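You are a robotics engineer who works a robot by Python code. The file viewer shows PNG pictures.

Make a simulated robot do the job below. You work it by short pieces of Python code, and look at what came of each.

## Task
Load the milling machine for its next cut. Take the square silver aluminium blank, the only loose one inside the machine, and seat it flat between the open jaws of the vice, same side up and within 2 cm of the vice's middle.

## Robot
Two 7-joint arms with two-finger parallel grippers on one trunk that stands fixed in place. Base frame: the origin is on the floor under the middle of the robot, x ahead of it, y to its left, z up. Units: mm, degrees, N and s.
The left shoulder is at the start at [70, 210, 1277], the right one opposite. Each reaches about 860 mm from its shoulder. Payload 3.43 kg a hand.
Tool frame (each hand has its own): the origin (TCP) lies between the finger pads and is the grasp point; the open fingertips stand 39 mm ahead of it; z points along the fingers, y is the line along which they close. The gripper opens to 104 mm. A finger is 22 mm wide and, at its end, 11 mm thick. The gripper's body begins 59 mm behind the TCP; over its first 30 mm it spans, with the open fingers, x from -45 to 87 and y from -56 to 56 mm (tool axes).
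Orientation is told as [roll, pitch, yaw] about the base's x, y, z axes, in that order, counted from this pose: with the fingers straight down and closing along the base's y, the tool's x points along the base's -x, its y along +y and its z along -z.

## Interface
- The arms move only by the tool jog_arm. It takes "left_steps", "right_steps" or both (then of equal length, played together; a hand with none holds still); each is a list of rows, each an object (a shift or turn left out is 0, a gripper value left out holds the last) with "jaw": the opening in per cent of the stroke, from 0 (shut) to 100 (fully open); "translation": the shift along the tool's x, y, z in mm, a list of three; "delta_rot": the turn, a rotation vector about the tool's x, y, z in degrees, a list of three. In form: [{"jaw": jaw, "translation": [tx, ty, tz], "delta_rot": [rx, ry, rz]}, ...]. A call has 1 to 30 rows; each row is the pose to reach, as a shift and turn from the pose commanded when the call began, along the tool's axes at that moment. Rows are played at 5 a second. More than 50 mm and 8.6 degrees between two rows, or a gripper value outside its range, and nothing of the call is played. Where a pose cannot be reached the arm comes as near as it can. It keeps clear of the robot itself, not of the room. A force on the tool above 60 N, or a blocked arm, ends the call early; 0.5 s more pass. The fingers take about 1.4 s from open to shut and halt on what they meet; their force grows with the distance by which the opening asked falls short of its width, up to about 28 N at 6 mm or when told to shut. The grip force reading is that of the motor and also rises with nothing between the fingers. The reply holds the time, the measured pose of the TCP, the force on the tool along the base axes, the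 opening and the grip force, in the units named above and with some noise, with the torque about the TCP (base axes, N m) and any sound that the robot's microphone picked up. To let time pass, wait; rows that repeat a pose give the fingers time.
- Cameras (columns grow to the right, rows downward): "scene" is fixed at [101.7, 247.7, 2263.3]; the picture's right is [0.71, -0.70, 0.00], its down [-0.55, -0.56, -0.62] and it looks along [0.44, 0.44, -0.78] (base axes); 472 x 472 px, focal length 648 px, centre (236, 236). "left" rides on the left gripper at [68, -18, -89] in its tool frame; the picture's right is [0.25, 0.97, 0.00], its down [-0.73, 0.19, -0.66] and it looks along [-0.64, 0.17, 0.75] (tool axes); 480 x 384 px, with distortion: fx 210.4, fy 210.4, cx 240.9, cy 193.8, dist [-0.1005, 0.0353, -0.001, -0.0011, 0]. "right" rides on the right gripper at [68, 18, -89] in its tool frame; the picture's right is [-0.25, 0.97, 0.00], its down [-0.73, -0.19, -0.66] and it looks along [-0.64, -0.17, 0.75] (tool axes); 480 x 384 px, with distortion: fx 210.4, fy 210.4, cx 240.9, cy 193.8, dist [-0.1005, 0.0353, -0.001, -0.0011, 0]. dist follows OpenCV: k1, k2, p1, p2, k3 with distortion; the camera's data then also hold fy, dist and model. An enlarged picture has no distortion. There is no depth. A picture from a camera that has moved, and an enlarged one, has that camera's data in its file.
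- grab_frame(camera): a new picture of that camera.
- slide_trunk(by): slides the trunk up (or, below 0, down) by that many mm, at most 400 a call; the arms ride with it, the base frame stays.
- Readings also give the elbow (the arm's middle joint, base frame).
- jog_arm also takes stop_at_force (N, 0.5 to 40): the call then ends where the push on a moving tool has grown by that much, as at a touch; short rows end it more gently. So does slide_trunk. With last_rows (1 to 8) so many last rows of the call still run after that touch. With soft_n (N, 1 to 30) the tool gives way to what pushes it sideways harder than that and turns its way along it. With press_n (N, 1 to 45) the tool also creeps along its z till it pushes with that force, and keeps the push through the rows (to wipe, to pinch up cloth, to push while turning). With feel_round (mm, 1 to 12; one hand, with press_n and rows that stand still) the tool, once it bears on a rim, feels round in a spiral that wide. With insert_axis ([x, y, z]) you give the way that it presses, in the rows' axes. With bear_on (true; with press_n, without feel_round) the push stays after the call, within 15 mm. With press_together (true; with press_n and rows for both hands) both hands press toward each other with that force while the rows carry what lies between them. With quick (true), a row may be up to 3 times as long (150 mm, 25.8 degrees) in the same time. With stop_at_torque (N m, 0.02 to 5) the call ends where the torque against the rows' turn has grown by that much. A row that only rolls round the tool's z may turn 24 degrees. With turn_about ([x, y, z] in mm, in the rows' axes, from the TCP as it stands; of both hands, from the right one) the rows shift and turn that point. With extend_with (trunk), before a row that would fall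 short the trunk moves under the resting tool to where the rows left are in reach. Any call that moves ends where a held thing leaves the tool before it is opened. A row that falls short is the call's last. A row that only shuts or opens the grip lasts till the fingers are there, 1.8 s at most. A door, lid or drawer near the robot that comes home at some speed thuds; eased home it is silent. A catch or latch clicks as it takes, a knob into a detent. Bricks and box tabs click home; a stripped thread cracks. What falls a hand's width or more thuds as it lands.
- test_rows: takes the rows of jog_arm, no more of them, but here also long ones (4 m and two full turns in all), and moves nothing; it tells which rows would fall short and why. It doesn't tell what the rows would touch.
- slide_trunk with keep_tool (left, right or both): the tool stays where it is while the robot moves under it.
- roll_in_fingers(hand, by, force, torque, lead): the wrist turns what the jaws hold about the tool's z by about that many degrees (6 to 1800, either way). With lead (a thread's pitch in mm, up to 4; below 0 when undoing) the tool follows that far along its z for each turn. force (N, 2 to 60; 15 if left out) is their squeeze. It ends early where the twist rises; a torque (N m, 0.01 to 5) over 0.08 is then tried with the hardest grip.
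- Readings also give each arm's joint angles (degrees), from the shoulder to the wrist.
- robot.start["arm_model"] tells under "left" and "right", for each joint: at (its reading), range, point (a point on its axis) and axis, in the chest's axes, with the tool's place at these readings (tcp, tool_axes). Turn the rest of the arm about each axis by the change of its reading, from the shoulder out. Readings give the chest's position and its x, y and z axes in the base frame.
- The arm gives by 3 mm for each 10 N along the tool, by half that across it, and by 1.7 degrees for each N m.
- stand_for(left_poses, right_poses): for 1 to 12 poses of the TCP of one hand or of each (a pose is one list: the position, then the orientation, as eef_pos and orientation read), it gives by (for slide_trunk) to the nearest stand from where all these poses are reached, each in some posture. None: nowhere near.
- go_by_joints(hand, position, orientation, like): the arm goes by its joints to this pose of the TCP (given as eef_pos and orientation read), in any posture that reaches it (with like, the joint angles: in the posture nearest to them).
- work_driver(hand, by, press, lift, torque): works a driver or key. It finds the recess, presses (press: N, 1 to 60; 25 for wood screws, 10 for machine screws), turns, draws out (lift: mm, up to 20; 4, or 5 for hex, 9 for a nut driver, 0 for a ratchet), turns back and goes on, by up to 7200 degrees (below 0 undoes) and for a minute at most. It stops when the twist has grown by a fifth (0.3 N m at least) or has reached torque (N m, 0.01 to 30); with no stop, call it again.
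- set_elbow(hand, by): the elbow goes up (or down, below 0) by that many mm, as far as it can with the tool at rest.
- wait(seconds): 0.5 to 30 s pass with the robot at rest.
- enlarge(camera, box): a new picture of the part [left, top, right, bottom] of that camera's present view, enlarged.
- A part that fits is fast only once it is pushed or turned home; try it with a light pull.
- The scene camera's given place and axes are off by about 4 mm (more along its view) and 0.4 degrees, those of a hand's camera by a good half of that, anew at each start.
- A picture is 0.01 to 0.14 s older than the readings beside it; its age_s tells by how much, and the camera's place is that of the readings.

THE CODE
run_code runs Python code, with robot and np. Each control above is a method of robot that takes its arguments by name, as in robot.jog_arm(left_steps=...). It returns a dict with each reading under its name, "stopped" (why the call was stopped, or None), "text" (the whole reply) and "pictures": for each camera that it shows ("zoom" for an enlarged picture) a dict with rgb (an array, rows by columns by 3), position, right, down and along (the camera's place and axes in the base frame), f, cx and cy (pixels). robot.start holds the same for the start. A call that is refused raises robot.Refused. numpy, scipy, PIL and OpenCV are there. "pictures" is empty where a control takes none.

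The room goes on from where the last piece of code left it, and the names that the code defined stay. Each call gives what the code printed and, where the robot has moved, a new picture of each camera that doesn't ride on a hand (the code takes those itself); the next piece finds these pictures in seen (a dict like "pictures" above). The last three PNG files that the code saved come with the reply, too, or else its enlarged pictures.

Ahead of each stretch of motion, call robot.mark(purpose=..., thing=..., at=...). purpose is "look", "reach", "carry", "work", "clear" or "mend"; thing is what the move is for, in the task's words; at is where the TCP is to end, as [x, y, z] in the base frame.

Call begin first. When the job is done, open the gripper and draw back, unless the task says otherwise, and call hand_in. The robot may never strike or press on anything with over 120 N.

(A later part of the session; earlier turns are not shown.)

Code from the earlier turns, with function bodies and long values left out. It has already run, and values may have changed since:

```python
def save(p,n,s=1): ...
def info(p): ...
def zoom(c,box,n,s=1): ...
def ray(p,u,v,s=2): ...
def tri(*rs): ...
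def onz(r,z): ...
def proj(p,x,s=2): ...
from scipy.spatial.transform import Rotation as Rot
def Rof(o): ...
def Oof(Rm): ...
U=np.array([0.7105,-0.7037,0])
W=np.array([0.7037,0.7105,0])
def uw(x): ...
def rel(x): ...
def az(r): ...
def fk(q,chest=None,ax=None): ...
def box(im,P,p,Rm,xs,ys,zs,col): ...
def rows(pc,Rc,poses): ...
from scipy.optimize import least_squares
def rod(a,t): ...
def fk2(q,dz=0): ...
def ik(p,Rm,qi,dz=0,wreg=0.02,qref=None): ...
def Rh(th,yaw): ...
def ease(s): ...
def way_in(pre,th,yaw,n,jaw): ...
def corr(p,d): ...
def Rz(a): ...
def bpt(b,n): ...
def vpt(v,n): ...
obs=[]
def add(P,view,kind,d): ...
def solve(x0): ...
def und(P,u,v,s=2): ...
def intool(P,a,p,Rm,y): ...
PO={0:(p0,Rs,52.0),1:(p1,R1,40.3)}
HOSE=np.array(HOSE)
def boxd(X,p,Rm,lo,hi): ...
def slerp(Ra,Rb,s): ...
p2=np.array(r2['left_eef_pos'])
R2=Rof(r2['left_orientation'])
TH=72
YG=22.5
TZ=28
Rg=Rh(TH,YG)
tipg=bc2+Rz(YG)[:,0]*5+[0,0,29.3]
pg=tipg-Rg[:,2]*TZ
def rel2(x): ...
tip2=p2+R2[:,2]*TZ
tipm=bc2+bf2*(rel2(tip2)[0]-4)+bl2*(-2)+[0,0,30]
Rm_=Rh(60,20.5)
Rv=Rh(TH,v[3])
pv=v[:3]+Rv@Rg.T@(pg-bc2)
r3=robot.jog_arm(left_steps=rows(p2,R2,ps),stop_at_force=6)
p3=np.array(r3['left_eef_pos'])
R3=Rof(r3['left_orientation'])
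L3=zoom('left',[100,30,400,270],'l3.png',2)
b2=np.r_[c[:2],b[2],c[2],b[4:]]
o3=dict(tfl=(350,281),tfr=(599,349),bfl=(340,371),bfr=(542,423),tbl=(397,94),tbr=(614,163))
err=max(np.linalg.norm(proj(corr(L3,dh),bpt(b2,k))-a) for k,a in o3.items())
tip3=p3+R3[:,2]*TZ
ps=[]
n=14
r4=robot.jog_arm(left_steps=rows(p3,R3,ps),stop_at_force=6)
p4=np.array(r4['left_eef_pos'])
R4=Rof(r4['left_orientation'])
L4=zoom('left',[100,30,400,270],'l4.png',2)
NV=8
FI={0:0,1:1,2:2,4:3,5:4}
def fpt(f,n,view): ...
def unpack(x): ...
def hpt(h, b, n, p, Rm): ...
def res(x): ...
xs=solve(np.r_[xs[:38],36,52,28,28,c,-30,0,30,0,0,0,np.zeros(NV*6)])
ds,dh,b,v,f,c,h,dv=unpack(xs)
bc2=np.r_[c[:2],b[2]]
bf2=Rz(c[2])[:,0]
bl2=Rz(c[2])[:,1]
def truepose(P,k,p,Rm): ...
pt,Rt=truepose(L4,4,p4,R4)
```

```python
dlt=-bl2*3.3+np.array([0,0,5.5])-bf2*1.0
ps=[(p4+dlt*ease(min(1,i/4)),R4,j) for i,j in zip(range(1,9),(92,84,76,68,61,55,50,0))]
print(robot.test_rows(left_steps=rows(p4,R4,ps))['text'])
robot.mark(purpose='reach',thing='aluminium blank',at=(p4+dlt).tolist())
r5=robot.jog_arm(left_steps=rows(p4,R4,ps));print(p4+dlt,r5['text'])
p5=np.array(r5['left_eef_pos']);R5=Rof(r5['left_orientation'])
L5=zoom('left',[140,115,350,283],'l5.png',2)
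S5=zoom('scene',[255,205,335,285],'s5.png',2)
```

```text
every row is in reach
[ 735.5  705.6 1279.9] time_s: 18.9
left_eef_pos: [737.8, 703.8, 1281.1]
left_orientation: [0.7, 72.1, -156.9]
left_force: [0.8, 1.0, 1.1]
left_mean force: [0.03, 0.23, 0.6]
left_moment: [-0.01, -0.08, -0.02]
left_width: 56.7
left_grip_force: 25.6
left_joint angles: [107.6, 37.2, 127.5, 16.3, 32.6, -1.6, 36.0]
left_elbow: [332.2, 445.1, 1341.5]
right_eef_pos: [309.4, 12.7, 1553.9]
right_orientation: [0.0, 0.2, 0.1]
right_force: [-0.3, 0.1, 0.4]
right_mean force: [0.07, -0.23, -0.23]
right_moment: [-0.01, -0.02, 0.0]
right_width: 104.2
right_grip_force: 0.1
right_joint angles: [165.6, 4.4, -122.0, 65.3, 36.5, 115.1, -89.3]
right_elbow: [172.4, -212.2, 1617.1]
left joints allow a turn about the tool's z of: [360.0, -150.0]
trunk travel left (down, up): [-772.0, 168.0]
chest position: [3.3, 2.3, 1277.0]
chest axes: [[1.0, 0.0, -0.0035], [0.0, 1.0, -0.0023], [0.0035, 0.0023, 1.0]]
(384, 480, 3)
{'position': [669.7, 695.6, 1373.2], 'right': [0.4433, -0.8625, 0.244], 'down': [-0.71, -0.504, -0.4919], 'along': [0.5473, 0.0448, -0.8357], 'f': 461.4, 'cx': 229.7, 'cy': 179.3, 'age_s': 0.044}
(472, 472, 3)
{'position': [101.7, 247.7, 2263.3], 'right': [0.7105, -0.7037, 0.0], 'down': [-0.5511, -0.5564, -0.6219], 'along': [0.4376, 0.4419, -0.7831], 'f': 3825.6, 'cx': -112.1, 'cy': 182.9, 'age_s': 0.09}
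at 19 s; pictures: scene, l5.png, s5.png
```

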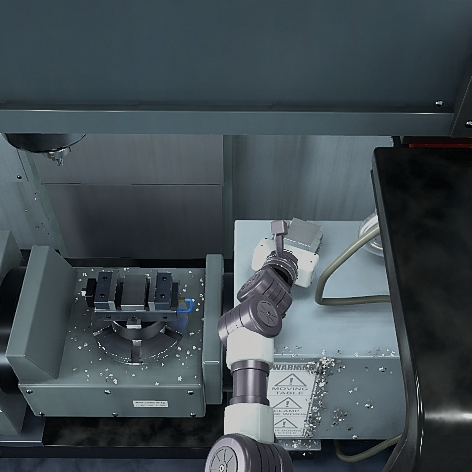

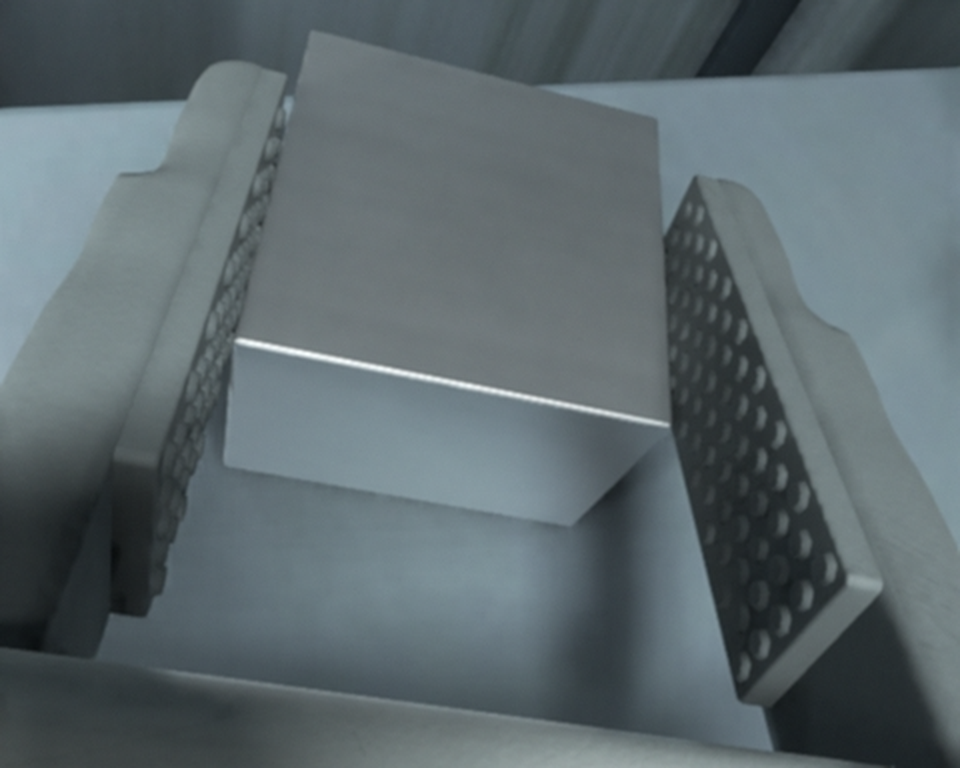

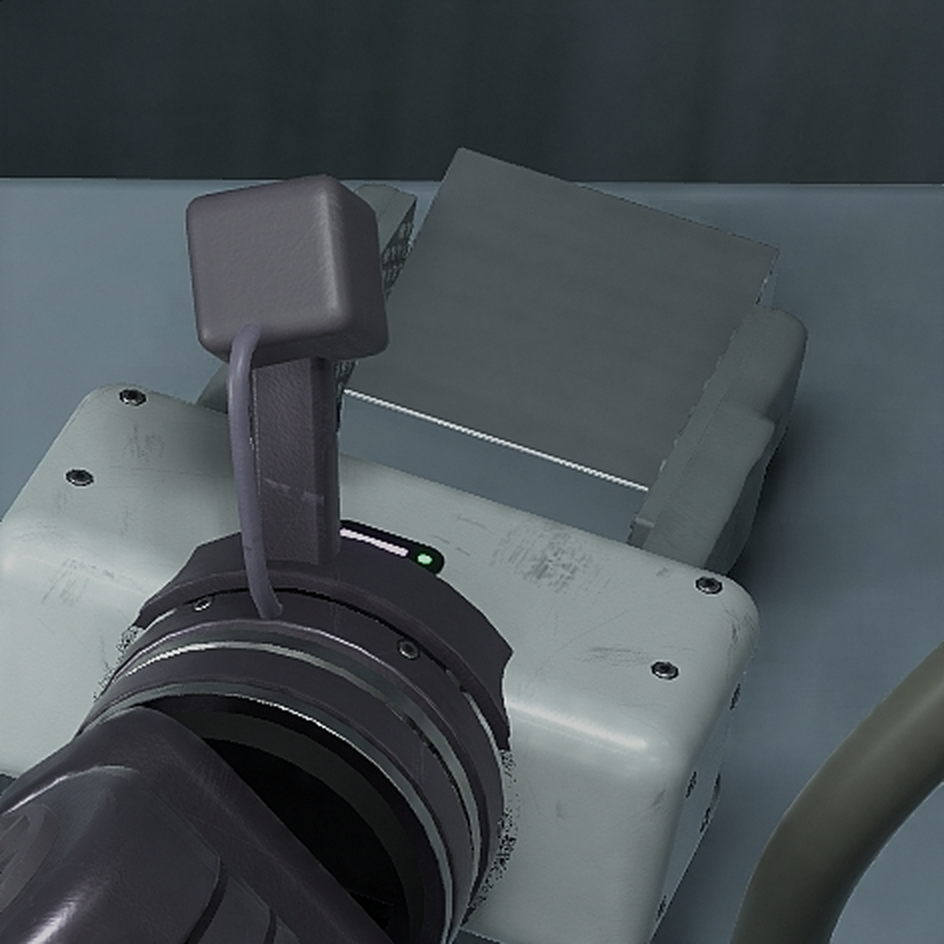

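```python
PO[5]=(p5,R5,28.35)
oh=dict(tfl=(235,341),tfr=(671,425),bfl=(224,464),bfr=(571,526),tbl=(310,30),tbr=(657,119))
add(L5,5,'h',oh)
add(L5,5,'f',{'Ltt':(287,74),'Lrt':(158,464),'Lrb':(148,615),'Rtt':(696,175),'Rrt':(849,574),'Rrb':(740,700)})
xs[45:51]=[-30,0,30,0,0,0]
xs=solve(xs);ds,dh,b,v,f,c,h,dv=unpack(xs)
Rb=Rot.from_rotvec(np.radians(h[3:])).as_matrix()@Rh(72,0).T
print('finger low corner in blank frame',[Rb.T@(np.array([-11,y,f[12]])-h[:3]) for y in (-28,28)])
print('blank now',p5+R5@h[:3],Rot.from_matrix(R5@Rb).as_euler('xyz',degrees=True))
def tool_for(X,yaw): 
    Rm=Rz(yaw)@Rb.T;return X-Rm@h[:3],Rm
X0=p5+R5@h[:3];X1=v[:3]+[0,0,45]
from scipy.special import comb
def bez(P,s): n=len(P)-1;return sum(comb(n,i)*s**i*(1-s)**(n-i)*np.array(P[i]) for i in range(n+1))
CP=[X0,X0+[0,0,85]-W*50-U*10,X0+[0,0,75]-W*80-U*150,X1+[0,0,80],X1]
Rv=tool_for(X1,v[3])[1]
ps=[];n=26;q=np.array(r5['left_joint angles'])
for i in range(1,n+1):
    s=ease(i/n)*.8+.2*i/n;X=bez(CP,s);Rm=slerp(R5,Rv,ease(s));ps.append((X-Rm@h[:3],Rm,None))
    q,e=ik(*ps[-1][:2],q,0,.05)
    print(uw(X),q,round(e,1),uw(fk2(q)[2][3]),round(boxd(HOSE,ps[-1][0],Rm,np.array([-26,-56,-100]),np.array([26,56,-59]))-6.8,1))
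print(robot.test_rows(left_steps=rows(p5,R5,ps+[(*tool_for(v[:3],v[3]),None)]))['text'])
```

```text
[-0.14  1.74  4.7  -0.03  0.36 -0.21] +- [2.63 2.67 2.39 0.12 0.12 0.08]
[-1.95  1.16 -3.12  0.25 -0.28 -0.04] +- [0.16 0.66 1.53 0.08 0.07 0.06]
[ 707.51  674.21 1241.59   24.44   56.     37.06] +- [1.12 0.44 1.44 0.13 0.15 0.15]
[ 460.03  878.   1209.07   45.     70.85   43.02   75.07   64.09   11.42
   14.68] +- [1.02 0.92 1.6  0.1  0.35 0.23 0.24 0.23 0.1  0.19]
[70.83 10.92 10.8   2.   36.8  54.45 33.33 41.88 31.21 39.76 36.31 53.71
 25.8  29.94] +- [0.82 0.18 0.15 0.51 0.97 0.61 0.97 0.49 0.97 0.45 0.99 0.61 0.96 0.35]
[753.45 713.98  18.93] +- [1.18 0.48 0.11]
[-33.52  -1.67  28.27   0.51  -0.2    0.46] +- [0.81 0.27 1.56 0.21 0.22 0.2 ]
[[ 0.66  0.25 -0.14  0.05  0.22 -0.03]
 [ 0.24  0.68 -0.34  0.01  0.09 -0.02]
 [ 0.75  0.52  0.25  0.02  0.09 -0.03]
 [ 0.19 -0.04  0.25 -0.08 -0.02  0.06]
 [-0.67 -0.75  0.32  0.04 -0.06  0.01]
 [ 0.    0.    0.    0.    0.    0.  ]
 [ 0.    0.    0.    0.    0.    0.  ]
 [ 0.    0.    0.    0.    0.    0.  ]] +- 
rms 1.1424452669043692
finger low corner in blank frame [array([ 4.7, 26.5, 21.9]), array([  4.3, -29.5,  22.5])]
blank now [ 752.6  711.5 1240.5] [ 0.4  0.1 22.8]
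[  33.4 1032.9 1244.2] [106.3  40.2 147.   12.4  28.5   8.9  20.7] 1.3 [ -86.   550.7 1326.4] 20.1
[  32.2 1029.5 1249.9] [109.5  38.8 143.5  17.3  29.3   6.4  20.9] 0.1 [ -81.5  547.8 1342.9] 17.8
[  29.8 1024.9 1256.9] [113.7  36.6 140.3  24.9  29.6   3.1  19.5] 0.1 [ -74.1  542.3 1366. ] 15.9
[  25.7 1019.6 1264.8] [117.1  35.  138.1  30.6  30.    1.   18.3] 0.0 [ -69.7  536.6 1384.6] 15.5
[  19.5 1013.6 1273. ] [120.2  33.6 136.1  35.6  30.3  -0.6  17.1] 0.0 [ -67.1  530.5 1401.5] 17.9
[  10.7 1007.1 1281.1] [123.2  32.4 134.3  40.3  30.7  -2.1  16. ] 0.0 [ -66.1  524.1 1417.3] 22.6
[  -1.  1000.5 1288.7] [126.   31.5 132.4  44.5  31.   -3.3  14.9] 0.0 [ -66.7  517.6 1431.8] 29.8
[ -15.6  993.8 1295.6] [128.6  30.8 130.6  48.5  31.4  -4.4  13.8] 0.0 [ -68.9  511.1 1445. ] 39.7
[ -33.3  987.3 1301.5] [131.1  30.4 128.7  52.   31.7  -5.4  12.8] 0.0 [ -72.8  504.9 1456.6] 52.5
[ -53.7  981.  1306.4] [133.4  30.2 126.8  55.1  32.   -6.3  11.8] 0.0 [ -78.2  499.3 1466.6] 68.8
[ -76.4  975.2 1310.1] [135.5  30.4 124.8  57.7  32.2  -7.   10.9] 0.0 [ -85.1  494.5 1474.7] 88.0
[-100.9  969.9 1312.7] [137.4  30.9 122.9  59.8  32.5  -7.5  10. ] 0.0 [ -93.3  490.5 1480.9] 109.5
[-126.3  965.3 1314.1] [139.1  31.6 121.   61.3  32.7  -7.9   9.3] 0.0 [-102.5  487.4 1485.3] 132.1
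[-152.   961.2 1314.4] [140.5  32.6 119.2  62.3  32.8  -8.2   8.7] 0.0 [-112.4  485.3 1487.8] 155.0
[-177.1  957.8 1313.4] [141.8  33.8 117.6  62.8  32.9  -8.4   8.2] 0.0 [-122.6  484.  1488.7] 177.4
[-200.7  954.9 1311.2] [142.8  35.2 116.1  62.9  33.   -8.6   7.7] 0.0 [-132.6  483.5 1488. ] 198.5
[-222.2  952.7 1307.8] [143.5  36.5 114.9  62.7  33.   -8.8   7.4] 0.0 [-142.1  483.6 1486.1] 217.8
[-241.   951.  1303.2] [144.   37.9 113.9  62.5  32.9  -9.    7.1] 0.0 [-150.6  484.2 1483.2] 234.7
[-256.6  949.7 1297.6] [144.3  39.2 113.2  62.2  32.9  -9.4   6.8] 0.0 [-157.9  485.3 1479.8] 248.9
[-269.   948.8 1291.1] [144.3  40.3 112.8  62.   32.8  -9.9   6.6] 0.0 [-163.8  486.6 1476. ] 260.1
[-278.2  948.2 1284. ] [144.2  41.2 112.6  61.9  32.7 -10.5   6.3] 0.0 [-168.2  488.2 1472.2] 268.4
[-284.4  947.9 1276.5] [143.9  42.  112.6  62.   32.6 -11.2   6.1] 0.0 [-171.2  489.9 1468.6] 274.0
[-288.2  947.7 1269.3] [143.5  42.6 112.8  62.2  32.5 -12.    5.8] 0.0 [-173.1  491.5 1465.3] 277.5
[-290.1  947.6 1262.8] [143.   43.  113.1  62.5  32.4 -12.7   5.5] 0.0 [-174.1  493.  1462.5] 279.3
[-290.9  947.5 1257.6] [142.6  43.3 113.3  62.7  32.3 -13.3   5.3] 0.0 [-174.5  494.3 1460.3] 280.0
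[-291.   947.5 1254.1] [142.4  43.5 113.5  62.9  32.3 -13.7   5.2] 0.0 [-174.6  495.1 1458.9] 280.1
every row is in reach
at 19 s; pictures: scene
```

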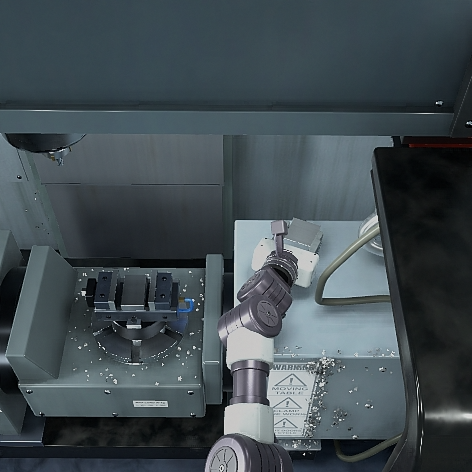

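```python
X1=v[:3]+[0,0,40]
CP=[X0,X0+[0,0,85]-W*40-U*32,X0+[0,0,75]-W*80-U*170,X1+[0,0,80],X1]
ps=[];n=28
for i in range(1,n+1):
    s=ease(i/n)*.85+.15*i/n;X=bez(CP,s);Rm=slerp(R5,Rv,ease(s));ps.append((X-Rm@h[:3],Rm,None))
t=robot.test_rows(left_steps=rows(p5,R5,ps))['text'];print(t);assert t.startswith('every')
robot.mark(purpose='carry',thing='aluminium blank',at=tool_for(v[:3],v[3])[0].tolist())
r6=robot.jog_arm(left_steps=rows(p5,R5,ps));print(ps[-1][0],Oof(Rv),r6['text'])
p6=np.array(r6['left_eef_pos']);R6=Rof(r6['left_orientation'])
L6=zoom('left',[140,115,350,283],'l6.png',2)
S6=zoom('scene',[80,225,190,335],'s6.png',2)
```

```text
every row is in reach
[ 449.   865.4 1289.6] [   1.9   72.2 -133.5] time_s: 24.9
left_eef_pos: [444.0, 862.3, 1289.0]
left_orientation: [1.6, 72.6, -133.3]
left_force: [0.4, -0.5, -3.8]
left_moment: [-0.04, 0.07, 0.02]
left_width: 56.7
left_grip_force: 25.7
left_joint angles: [125.3, 37.7, 94.9, 64.6, 44.0, -29.5, 27.6]
left_elbow: [284.1, 448.6, 1427.5]
right_eef_pos: [309.4, 12.2, 1553.0]
right_orientation: [0.0, 0.2, 0.1]
right_force: [-0.1, 0.9, 0.2]
right_moment: [-0.02, 0.03, 0.03]
right_width: 104.2
right_grip_force: 0.1
right_joint angles: [165.5, 4.6, -122.1, 65.4, 36.6, 115.0, -89.3]
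right_elbow: [176.4, -211.1, 1620.4]
left joints allow a turn about the tool's z of: [360.0, -200.0]
trunk travel left (down, up): [-772.0, 168.0]
chest position: [4.7, 3.8, 1276.7]
chest axes: [[1.0, 0.0, -0.0029], [0.0, 1.0, -0.0033], [0.0029, 0.0033, 1.0]]
(384, 480, 3)
{'position': [386.2, 829.7, 1381.7], 'right': [0.7379, -0.6273, 0.249], 'down': [-0.4588, -0.7368, -0.4967], 'along': [0.495, 0.2522, -0.8315], 'f': 461.4, 'cx': 229.7, 'cy': 179.3, 'age_s': 0.028}
(472, 472, 3)
{'position': [101.7, 247.7, 2263.3], 'right': [0.7105, -0.7037, 0.0], 'down': [-0.5511, -0.5564, -0.6219], 'along': [0.4376, 0.4419, -0.7831], 'f': 2782.2, 'cx': 669.4, 'cy': 47.2, 'age_s': 0.074}
at 25 s; pictures: scene, l6.png, s6.png
```

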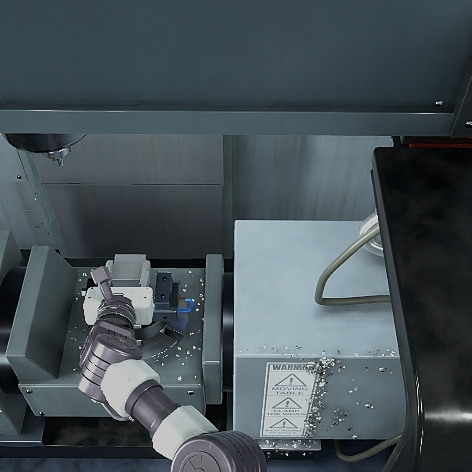

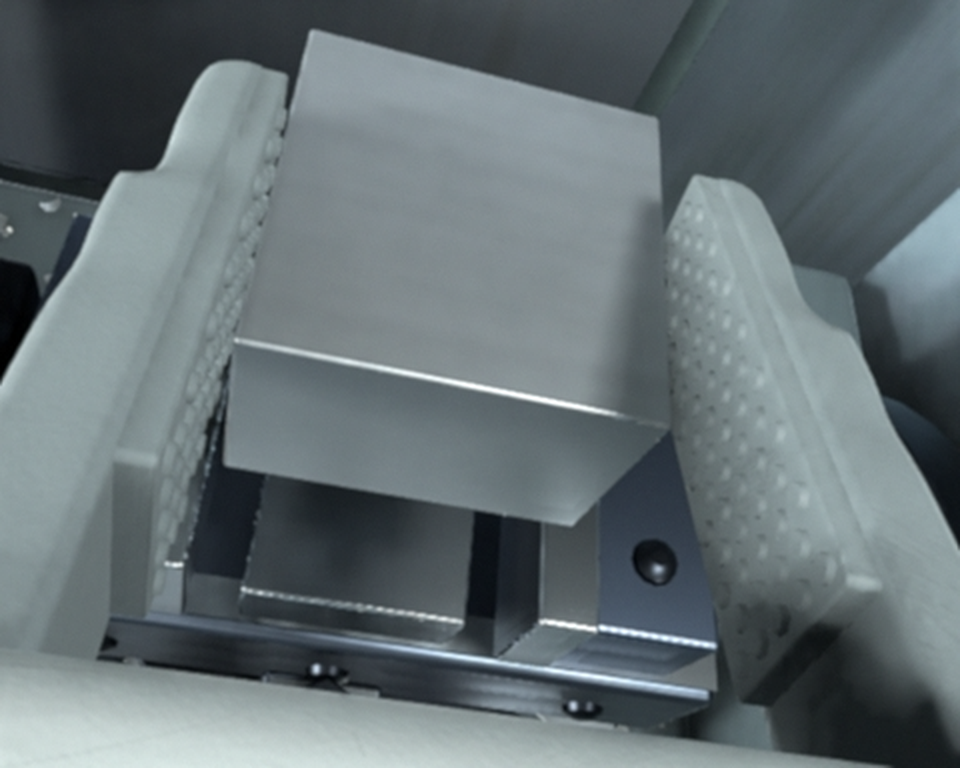

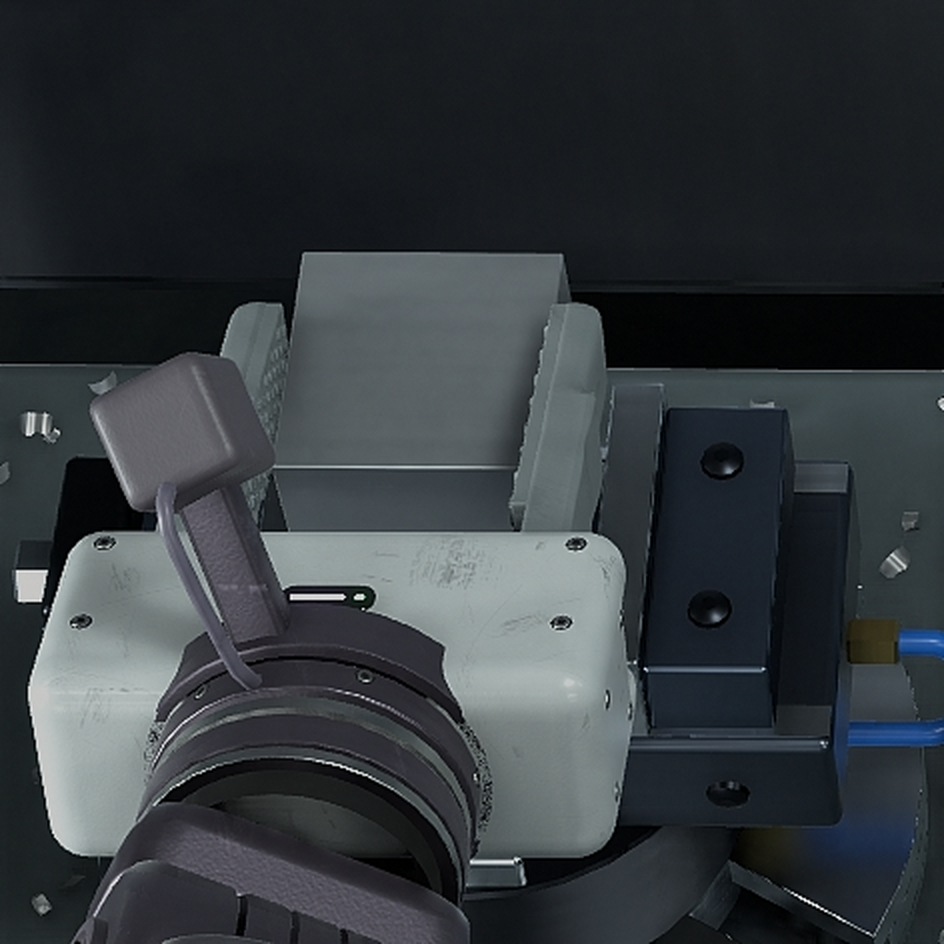

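```python
PO[6]=(p6,R6,28.35)
o6=dict(sfl=(241,590),sfr=(464,622),Lif=(185,566),Rif=(539,622),Rof=(597,630))
print({k:proj(corr(L6,dh),vpt(v,k))-a for k,a in o6.items()})
add(L6,6,'v',o6)
xs=solve(xs);ds,dh,b,v,f,c,h,dv=unpack(xs)
Rb=Rot.from_rotvec(np.radians(h[3:])).as_matrix()@Rh(72,0).T
pt,Rt=truepose(L6,6,p6,R6)
def relv(X): return Rz(v[3]).T@(X-v[:3])
print('blank rel vice',relv(pt+Rt@h[:3]),Rot.from_matrix(Rz(v[3]).T@Rt@Rb).as_euler('xyz',degrees=True))
print({k:proj(corr(S6,ds),hpt(h,b,k,pt,Rt))-a for k,a in dict(tbl=(302,253),tbr=(562,255),tfl=(273,466)).items()})
print({k:proj(corr(L6,dh+dv[6]),vpt(v,k))-a for k,a in o6.items()})
print('level from grasp',Rot.from_matrix(Rz(v[3]).T@R6@R5.T@Rz(22.8)).as_euler('xyz',degrees=True))
```

```text
{'sfl': array([ 7.3, -9.7]), 'sfr': array([ 5.6, -6.8]), 'Lif': array([ 3.7, -9.2]), 'Rif': array([ 5.7, -8.3]), 'Rof': array([ 6.5, -6.9])}
[-0.11  2.18  4.13 -0.02  0.37 -0.28] +- [2.62 2.64 1.98 0.12 0.12 0.08]
[-2.    0.66 -2.19  0.24 -0.25 -0.06] +- [0.15 0.6  1.33 0.08 0.07 0.06]
[ 708.25  674.46 1240.47   24.51   56.09   37.12] +- [1.01 0.42 1.27 0.12 0.14 0.14]
[ 460.29  878.35 1207.56   45.07   71.08   43.17   75.2    64.08   11.45
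   14.74] +- [0.92 0.77 1.37 0.09 0.3  0.2  0.21 0.21 0.1  0.18]
[70.58 10.87 10.76  1.86 37.34 54.27 33.91 41.74 31.79 39.63 36.87 53.53
 26.4  29.84] +- [0.76 0.17 0.14 0.48 0.93 0.56 0.92 0.45 0.92 0.42 0.95 0.56 0.91 0.32]
[754.25 714.33  18.97] +- [1.07 0.45 0.11]
[-33.91  -1.55  29.47   0.5   -0.21   0.42] +- [0.75 0.26 1.37 0.21 0.22 0.2 ]
[[ 0.46  0.2  -0.34  0.02  0.19 -0.07]
 [ 0.2   0.82 -0.31  0.03  0.08 -0.06]
 [ 0.66  0.54  0.34  0.02  0.08 -0.04]
 [ 0.06  0.03  0.33 -0.08 -0.03  0.05]
 [-0.83 -0.51  0.5   0.02 -0.08  0.01]
 [ 0.    0.    0.   -0.    0.    0.  ]
 [ 0.42 -0.56 -0.12  0.06  0.09  0.03]
 [ 0.    0.    0.    0.    0.    0.  ]] +- 
rms 1.1392536220902847
blank rel vice [-4.3  1.  40.9] [ 0.  -0.5  0.4]
{'tbl': array([-2.1, 13.4]), 'tbr': array([-3.9, 12. ]), 'tfl': array([-2.7, 14.8])}
{'sfl': array([ 1.7, -1.2]), 'sfr': array([0.3, 0.9]), 'Lif': array([-1.6, -0.1]), 'Rif': array([-0.3, -0.6]), 'Rof': array([0.4, 0.6])}
level from grasp [-0.3 -0.5  0.5]
at 25 s; pictures: none, as the robot has not moved
```

```python
def held_path(pt,Rt,Xe,Re,n,lead=1.0):
    Xa=pt+Rt@h[:3];ps=[]
    for i in range(1,n+1):
        e=i/n;e2=min(1,e/lead);X=Xa+(Xe-Xa)*[e2,e2,e];Rm=slerp(Rt,Re,e2);ps.append((X-Rm@h[:3],Rm,None))
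    return ps
Rv=tool_for(v[:3],v[3])[1]
ps=held_path(pt,Rt,v[:3]+[0,0,21]-W*1,Rv,5)
robot.mark(purpose='carry',thing='aluminium blank',at=tool_for(v[:3],v[3])[0].tolist())
r7=robot.jog_arm(left_steps=rows(pt,Rt,ps),stop_at_force=5);print(r7['text'])
p7=np.array(r7['left_eef_pos']);R7=Rof(r7['left_orientation'])
L7=zoom('left',[140,115,350,283],'l7.png',2)
pt,Rt=truepose(L7,6,p7,R7)
print('blank rel vice',relv(pt+Rt@h[:3]),Rot.from_matrix(Rz(v[3]).T@Rt@Rb).as_euler('xyz',degrees=True))
print({k:proj(corr(L7,dh+dv[6]),vpt(v,k)) for k in o6})
```

```text
time_s: 27.2
left_eef_pos: [449.0, 866.6, 1271.6]
left_orientation: [1.5, 71.9, -133.9]
left_force: [-0.3, -0.8, -3.3]
left_moment: [-0.07, 0.08, 0.0]
left_width: 56.7
left_grip_force: 25.7
left_joint angles: [123.2, 39.0, 96.8, 63.3, 43.2, -30.1, 27.8]
left_elbow: [284.8, 456.3, 1416.9]
right_eef_pos: [309.7, 12.1, 1552.9]
right_orientation: [0.0, 0.2, 0.1]
right_force: [0.3, 0.3, -0.1]
right_moment: [0.01, -0.01, 0.02]
right_width: 104.2
right_grip_force: 0.1
right_joint angles: [165.5, 4.6, -122.1, 65.4, 36.6, 115.0, -89.3]
right_elbow: [176.4, -211.1, 1620.4]
left joints allow a turn about the tool's z of: [360.0, -200.0]
trunk travel left (down, up): [-772.0, 168.0]
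chest position: [4.9, 3.7, 1276.7]
chest axes: [[1.0, 0.0, -0.0031], [0.0, 1.0, -0.0032], [0.0031, 0.0032, 1.0]]
(384, 480, 3)
{'position': [390.6, 834.4, 1361.8], 'right': [0.7335, -0.633, 0.2477], 'down': [-0.4688, -0.735, -0.4899], 'along': [0.4922, 0.2433, -0.8358], 'f': 461.4, 'cx': 229.7, 'cy': 179.3, 'age_s': 0.042}
blank rel vice [ 1.8  0.3 23.3] [ 0.   0.2 -0.1]
{'sfl': array([241.9, 583.5]), 'sfr': array([490.7, 619.6]), 'Lif': array([174. , 558.1]), 'Rif': array([576.8, 617.8]), 'Rof': array([642.6, 627.6])}
at 27 s; pictures: scene, l7.png
```

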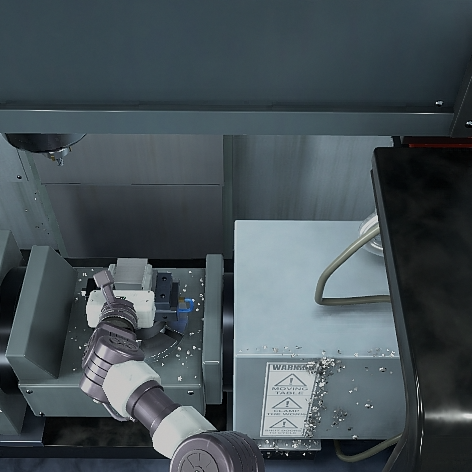

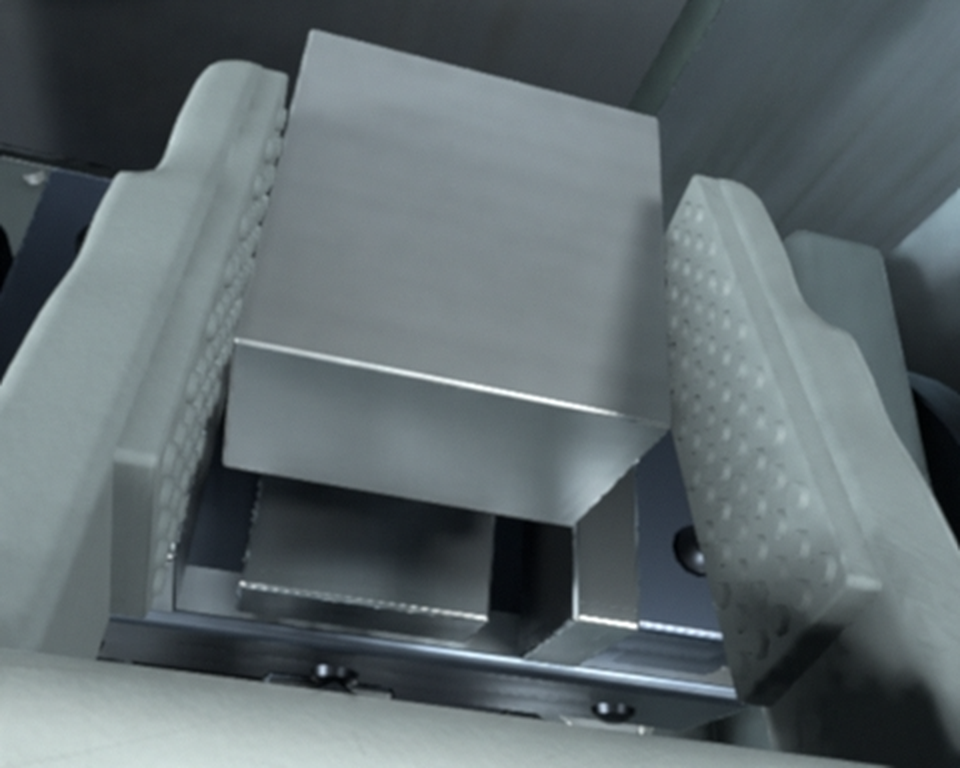

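```python
zs=[3,6,9,12,15,17.5,19.5,21,22,23,24,25,26,27,28]
ps=[(p7-[0,0,z],R7,None) for z in zs]
robot.mark(purpose='carry',thing='aluminium blank',at=(p7-[0,0,23.3]).tolist())
r8=robot.jog_arm(left_steps=rows(p7,R7,ps),stop_at_force=5);print(r8['text'])
p8=np.array(r8['left_eef_pos']);R8=Rof(r8['left_orientation'])
L8=zoom('left',[140,115,350,283],'l8.png',2)
pt,Rt=truepose(L8,6,p8,R8)
print('blank rel vice',relv(pt+Rt@h[:3]),Rot.from_matrix(Rz(v[3]).T@Rt@Rb).as_euler('xyz',degrees=True))
print({k:proj(corr(L8,dh+dv[6]),vpt(v,k)) for k in o6})
```

```text
time_s: 30.3
left_eef_pos: [449.2, 865.6, 1248.3]
left_orientation: [1.1, 72.0, -134.3]
left_force: [-0.5, -0.9, -0.2]
left_moment: [0.05, 0.08, 0.02]
left_width: 56.7
left_grip_force: 26.0
left_joint angles: [120.9, 39.6, 99.2, 64.1, 41.7, -32.2, 27.4]
left_elbow: [292.8, 459.6, 1402.6]
right_eef_pos: [309.7, 11.7, 1552.8]
right_orientation: [0.0, 0.2, 0.1]
right_force: [-0.1, -0.1, 0.0]
right_moment: [0.04, 0.04, 0.0]
right_width: 104.2
right_grip_force: 0.0
right_joint angles: [165.5, 4.5, -122.1, 65.3, 36.6, 115.0, -89.3]
right_elbow: [175.0, -211.7, 1617.0]
left joints allow a turn about the tool's z of: [360.0, -210.0]
trunk travel left (down, up): [-773.0, 167.0]
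chest position: [3.8, 3.8, 1277.7]
chest axes: [[1.0, 0.0, -0.0029], [0.0, 1.0, -0.0026], [0.0029, 0.0026, 1.0]]
stopped in row 13 (left hand): the force on the tool changed by as much as was asked; the commanded pose now lies on the row's line, as far along as the tool got
(384, 480, 3)
{'position': [391.6, 833.6, 1340.5], 'right': [0.734, -0.6329, 0.2464], 'down': [-0.4688, -0.7346, -0.4904], 'along': [0.4915, 0.2444, -0.8359], 'f': 461.4, 'cx': 229.7, 'cy': 179.3, 'age_s': 0.028}
blank rel vice [ 1.3 -0.5 -0. ] [ 0.2  0.1 -0.1]
{'sfl': array([241.5, 541.5]), 'sfr': array([521.7, 584.4]), 'Lif': array([163.1, 507.1]), 'Rif': array([622.2, 579.2]), 'Rof': array([696.3, 590.9])}
at 30 s; pictures: scene, l8.png
```

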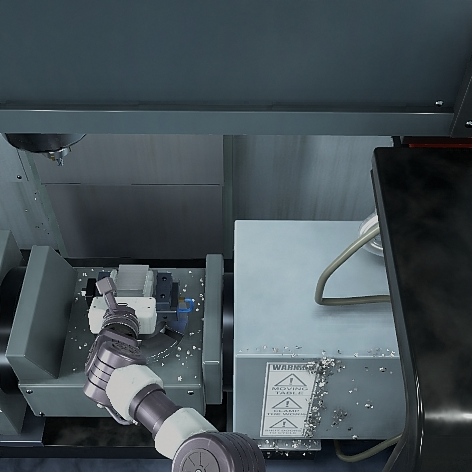

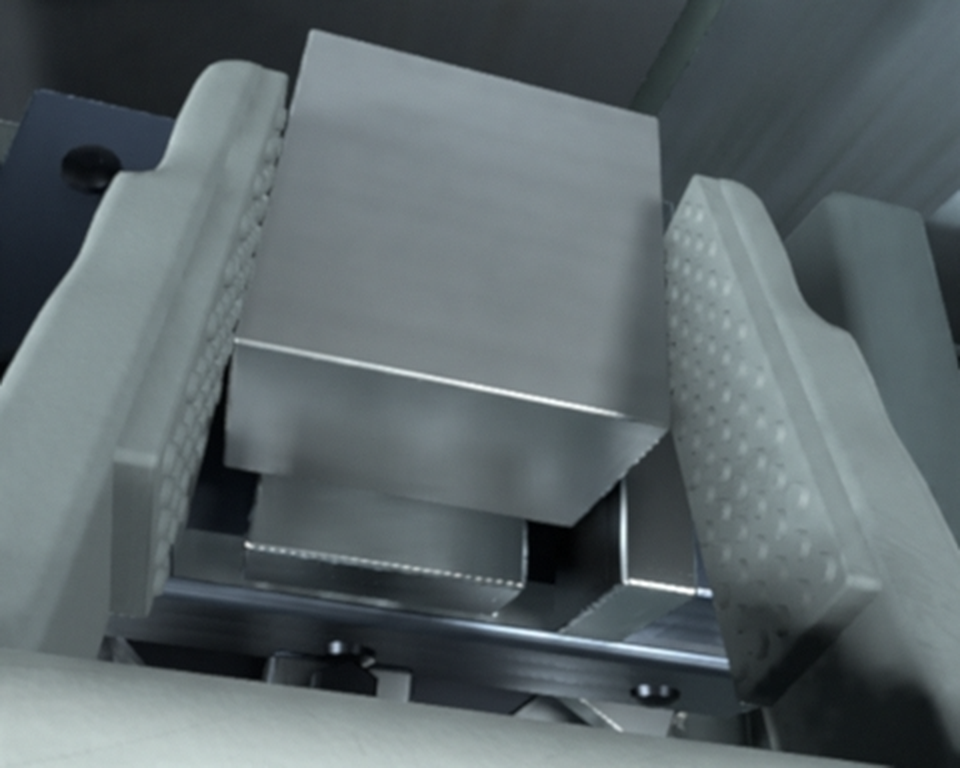

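```python
pe=p8+[0,0,125]-W*115-U*10
CP=[p8,p8+[0,0,65]-W*15,pe]
ps=[(p8,R8,88)];n=14
for i in range(1,n+1):
    ps.append((bez(CP,ease(i/n)),R8,min(100,88+4*i)))
q=np.array(r8['left_joint angles'])
for p,Rm,_ in ps: q,e=ik(p,Rm,q,0,.05)
el=uw(fk2(q)[2][3]);print(el);assert el[0]<-45
t=robot.test_rows(left_steps=rows(p8,R8,ps))['text'];print(t);assert t.startswith('every')
robot.mark(purpose='clear',thing='aluminium blank',at=pe.tolist())
r9=robot.jog_arm(left_steps=rows(p8,R8,ps));print(r9['text'])
L9=zoom('left',[160,120,310,240],'l9.png',2)
S9=zoom('scene',[80,225,190,335],'s9.png',2)
```

```text
[ -93.6  476.4 1499.8]
every row is in reach
time_s: 34.9
left_eef_pos: [361.2, 792.5, 1374.1]
left_orientation: [1.2, 71.8, -134.2]
left_force: [0.4, -0.6, 0.4]
left_moment: [0.01, -0.01, 0.0]
left_width: 103.7
left_grip_force: 0.0
left_joint angles: [136.4, 28.4, 75.8, 85.1, 67.7, -30.4, 11.6]
left_elbow: [271.3, 402.7, 1499.0]
right_eef_pos: [309.9, 12.5, 1552.7]
right_orientation: [0.0, 0.2, 0.1]
right_force: [-0.1, 0.6, 0.0]
right_moment: [-0.01, 0.0, 0.03]
right_width: 104.2
right_grip_force: 0.0
right_joint angles: [165.4, 4.4, -122.1, 65.2, 36.6, 115.1, -89.4]
right_elbow: [175.3, -210.6, 1617.6]
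left joints allow a turn about the tool's z of: [190.0, -180.0]
trunk travel left (down, up): [-773.0, 167.0]
chest position: [3.3, 3.4, 1277.8]
chest axes: [[1.0, 0.0, -0.0024], [0.0, 1.0, -0.0024], [0.0024, 0.0024, 1.0]]
(384, 480, 3)
{'position': [304.0, 760.4, 1466.3], 'right': [0.7335, -0.6333, 0.2471], 'down': [-0.471, -0.7355, -0.487], 'along': [0.4901, 0.2409, -0.8377], 'f': 657.5, 'cx': 258.9, 'cy': 236.4, 'age_s': 0.036}
(472, 472, 3)
{'position': [101.7, 247.7, 2263.3], 'right': [0.7105, -0.7037, 0.0], 'down': [-0.5511, -0.5564, -0.6219], 'along': [0.4376, 0.4419, -0.7831], 'f': 2782.2, 'cx': 669.4, 'cy': 47.2, 'age_s': 0.082}
at 35 s; pictures: scene, l9.png, s9.png
```

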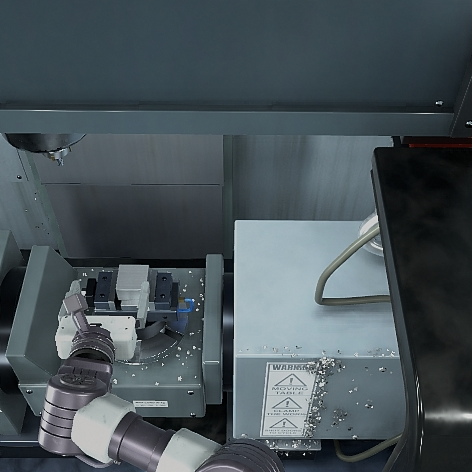

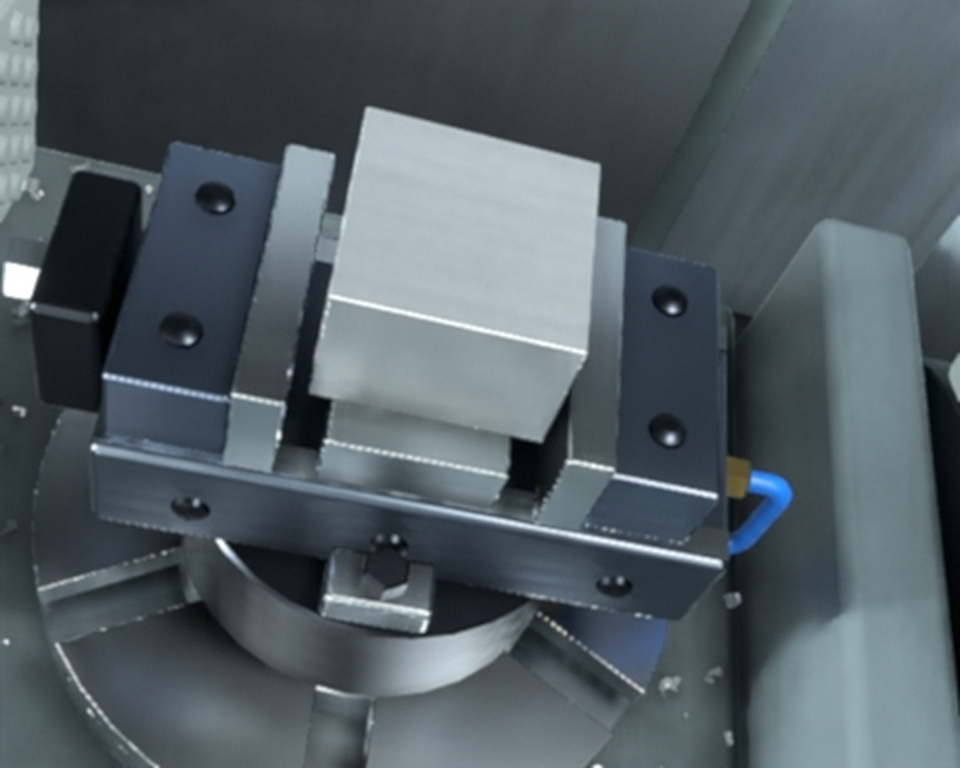

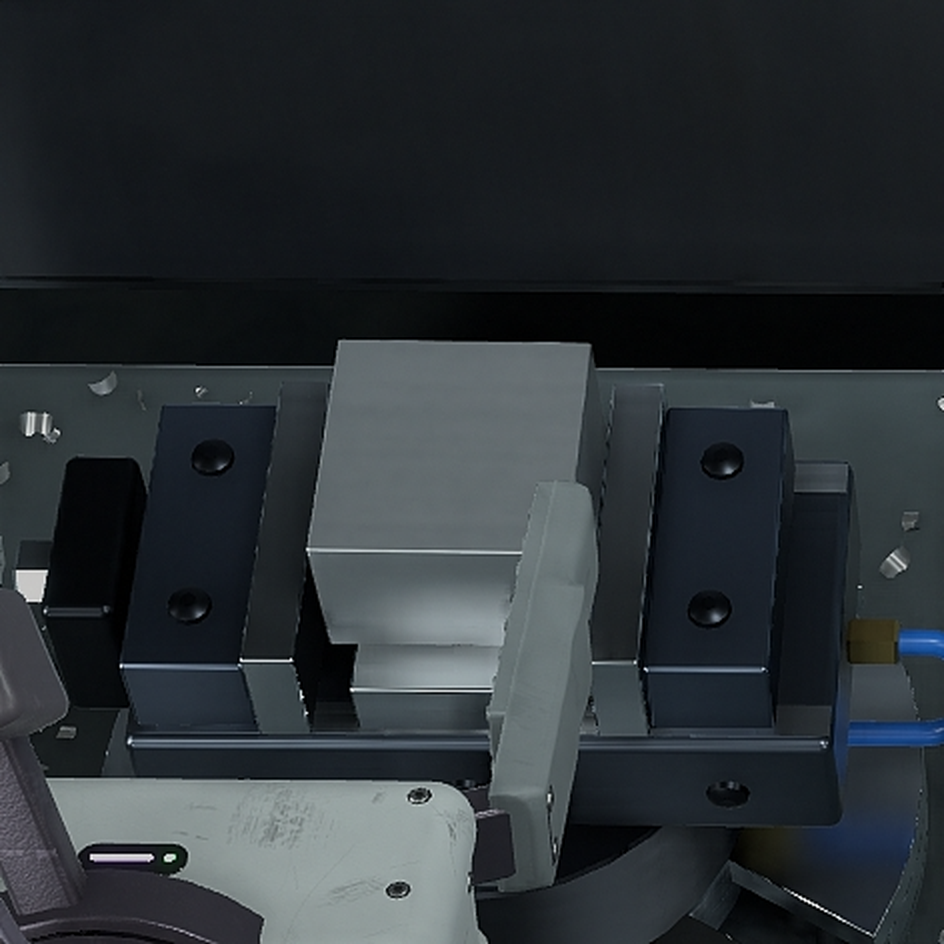

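```python
fo=[(corr(L9,dh),dict(tfl=(329,297),tfr=(585,352),bfl=(310,395),bfr=(541,442),tbl=(367,106),tbr=(600,164))),(corr(S9,ds),dict(tfl=(307,549),bfl=(324,643),tbl=(338,340),tbr=(591,344)))]
def rf(x):
    Rm=Rz(v[3])@Rot.from_rotvec(np.radians(x[3:])).as_matrix()
    return np.concatenate([proj(C,v[:3]+Rz(v[3])@x[:3]+Rm@bpt(np.r_[0,0,0,0,b[4:]],k))-a for C,d in fo for k,a in d.items()])
s=least_squares(rf,np.zeros(6));print(s.x,np.abs(s.fun).max())
```

```text
[ 2.8 -0.6  2.1  0.4  0.1 -0.5] 3.8396884902548436
at 35 s; pictures: none, as the robot has not moved
```

Request:
hand_in()

```text
Handed in.
```

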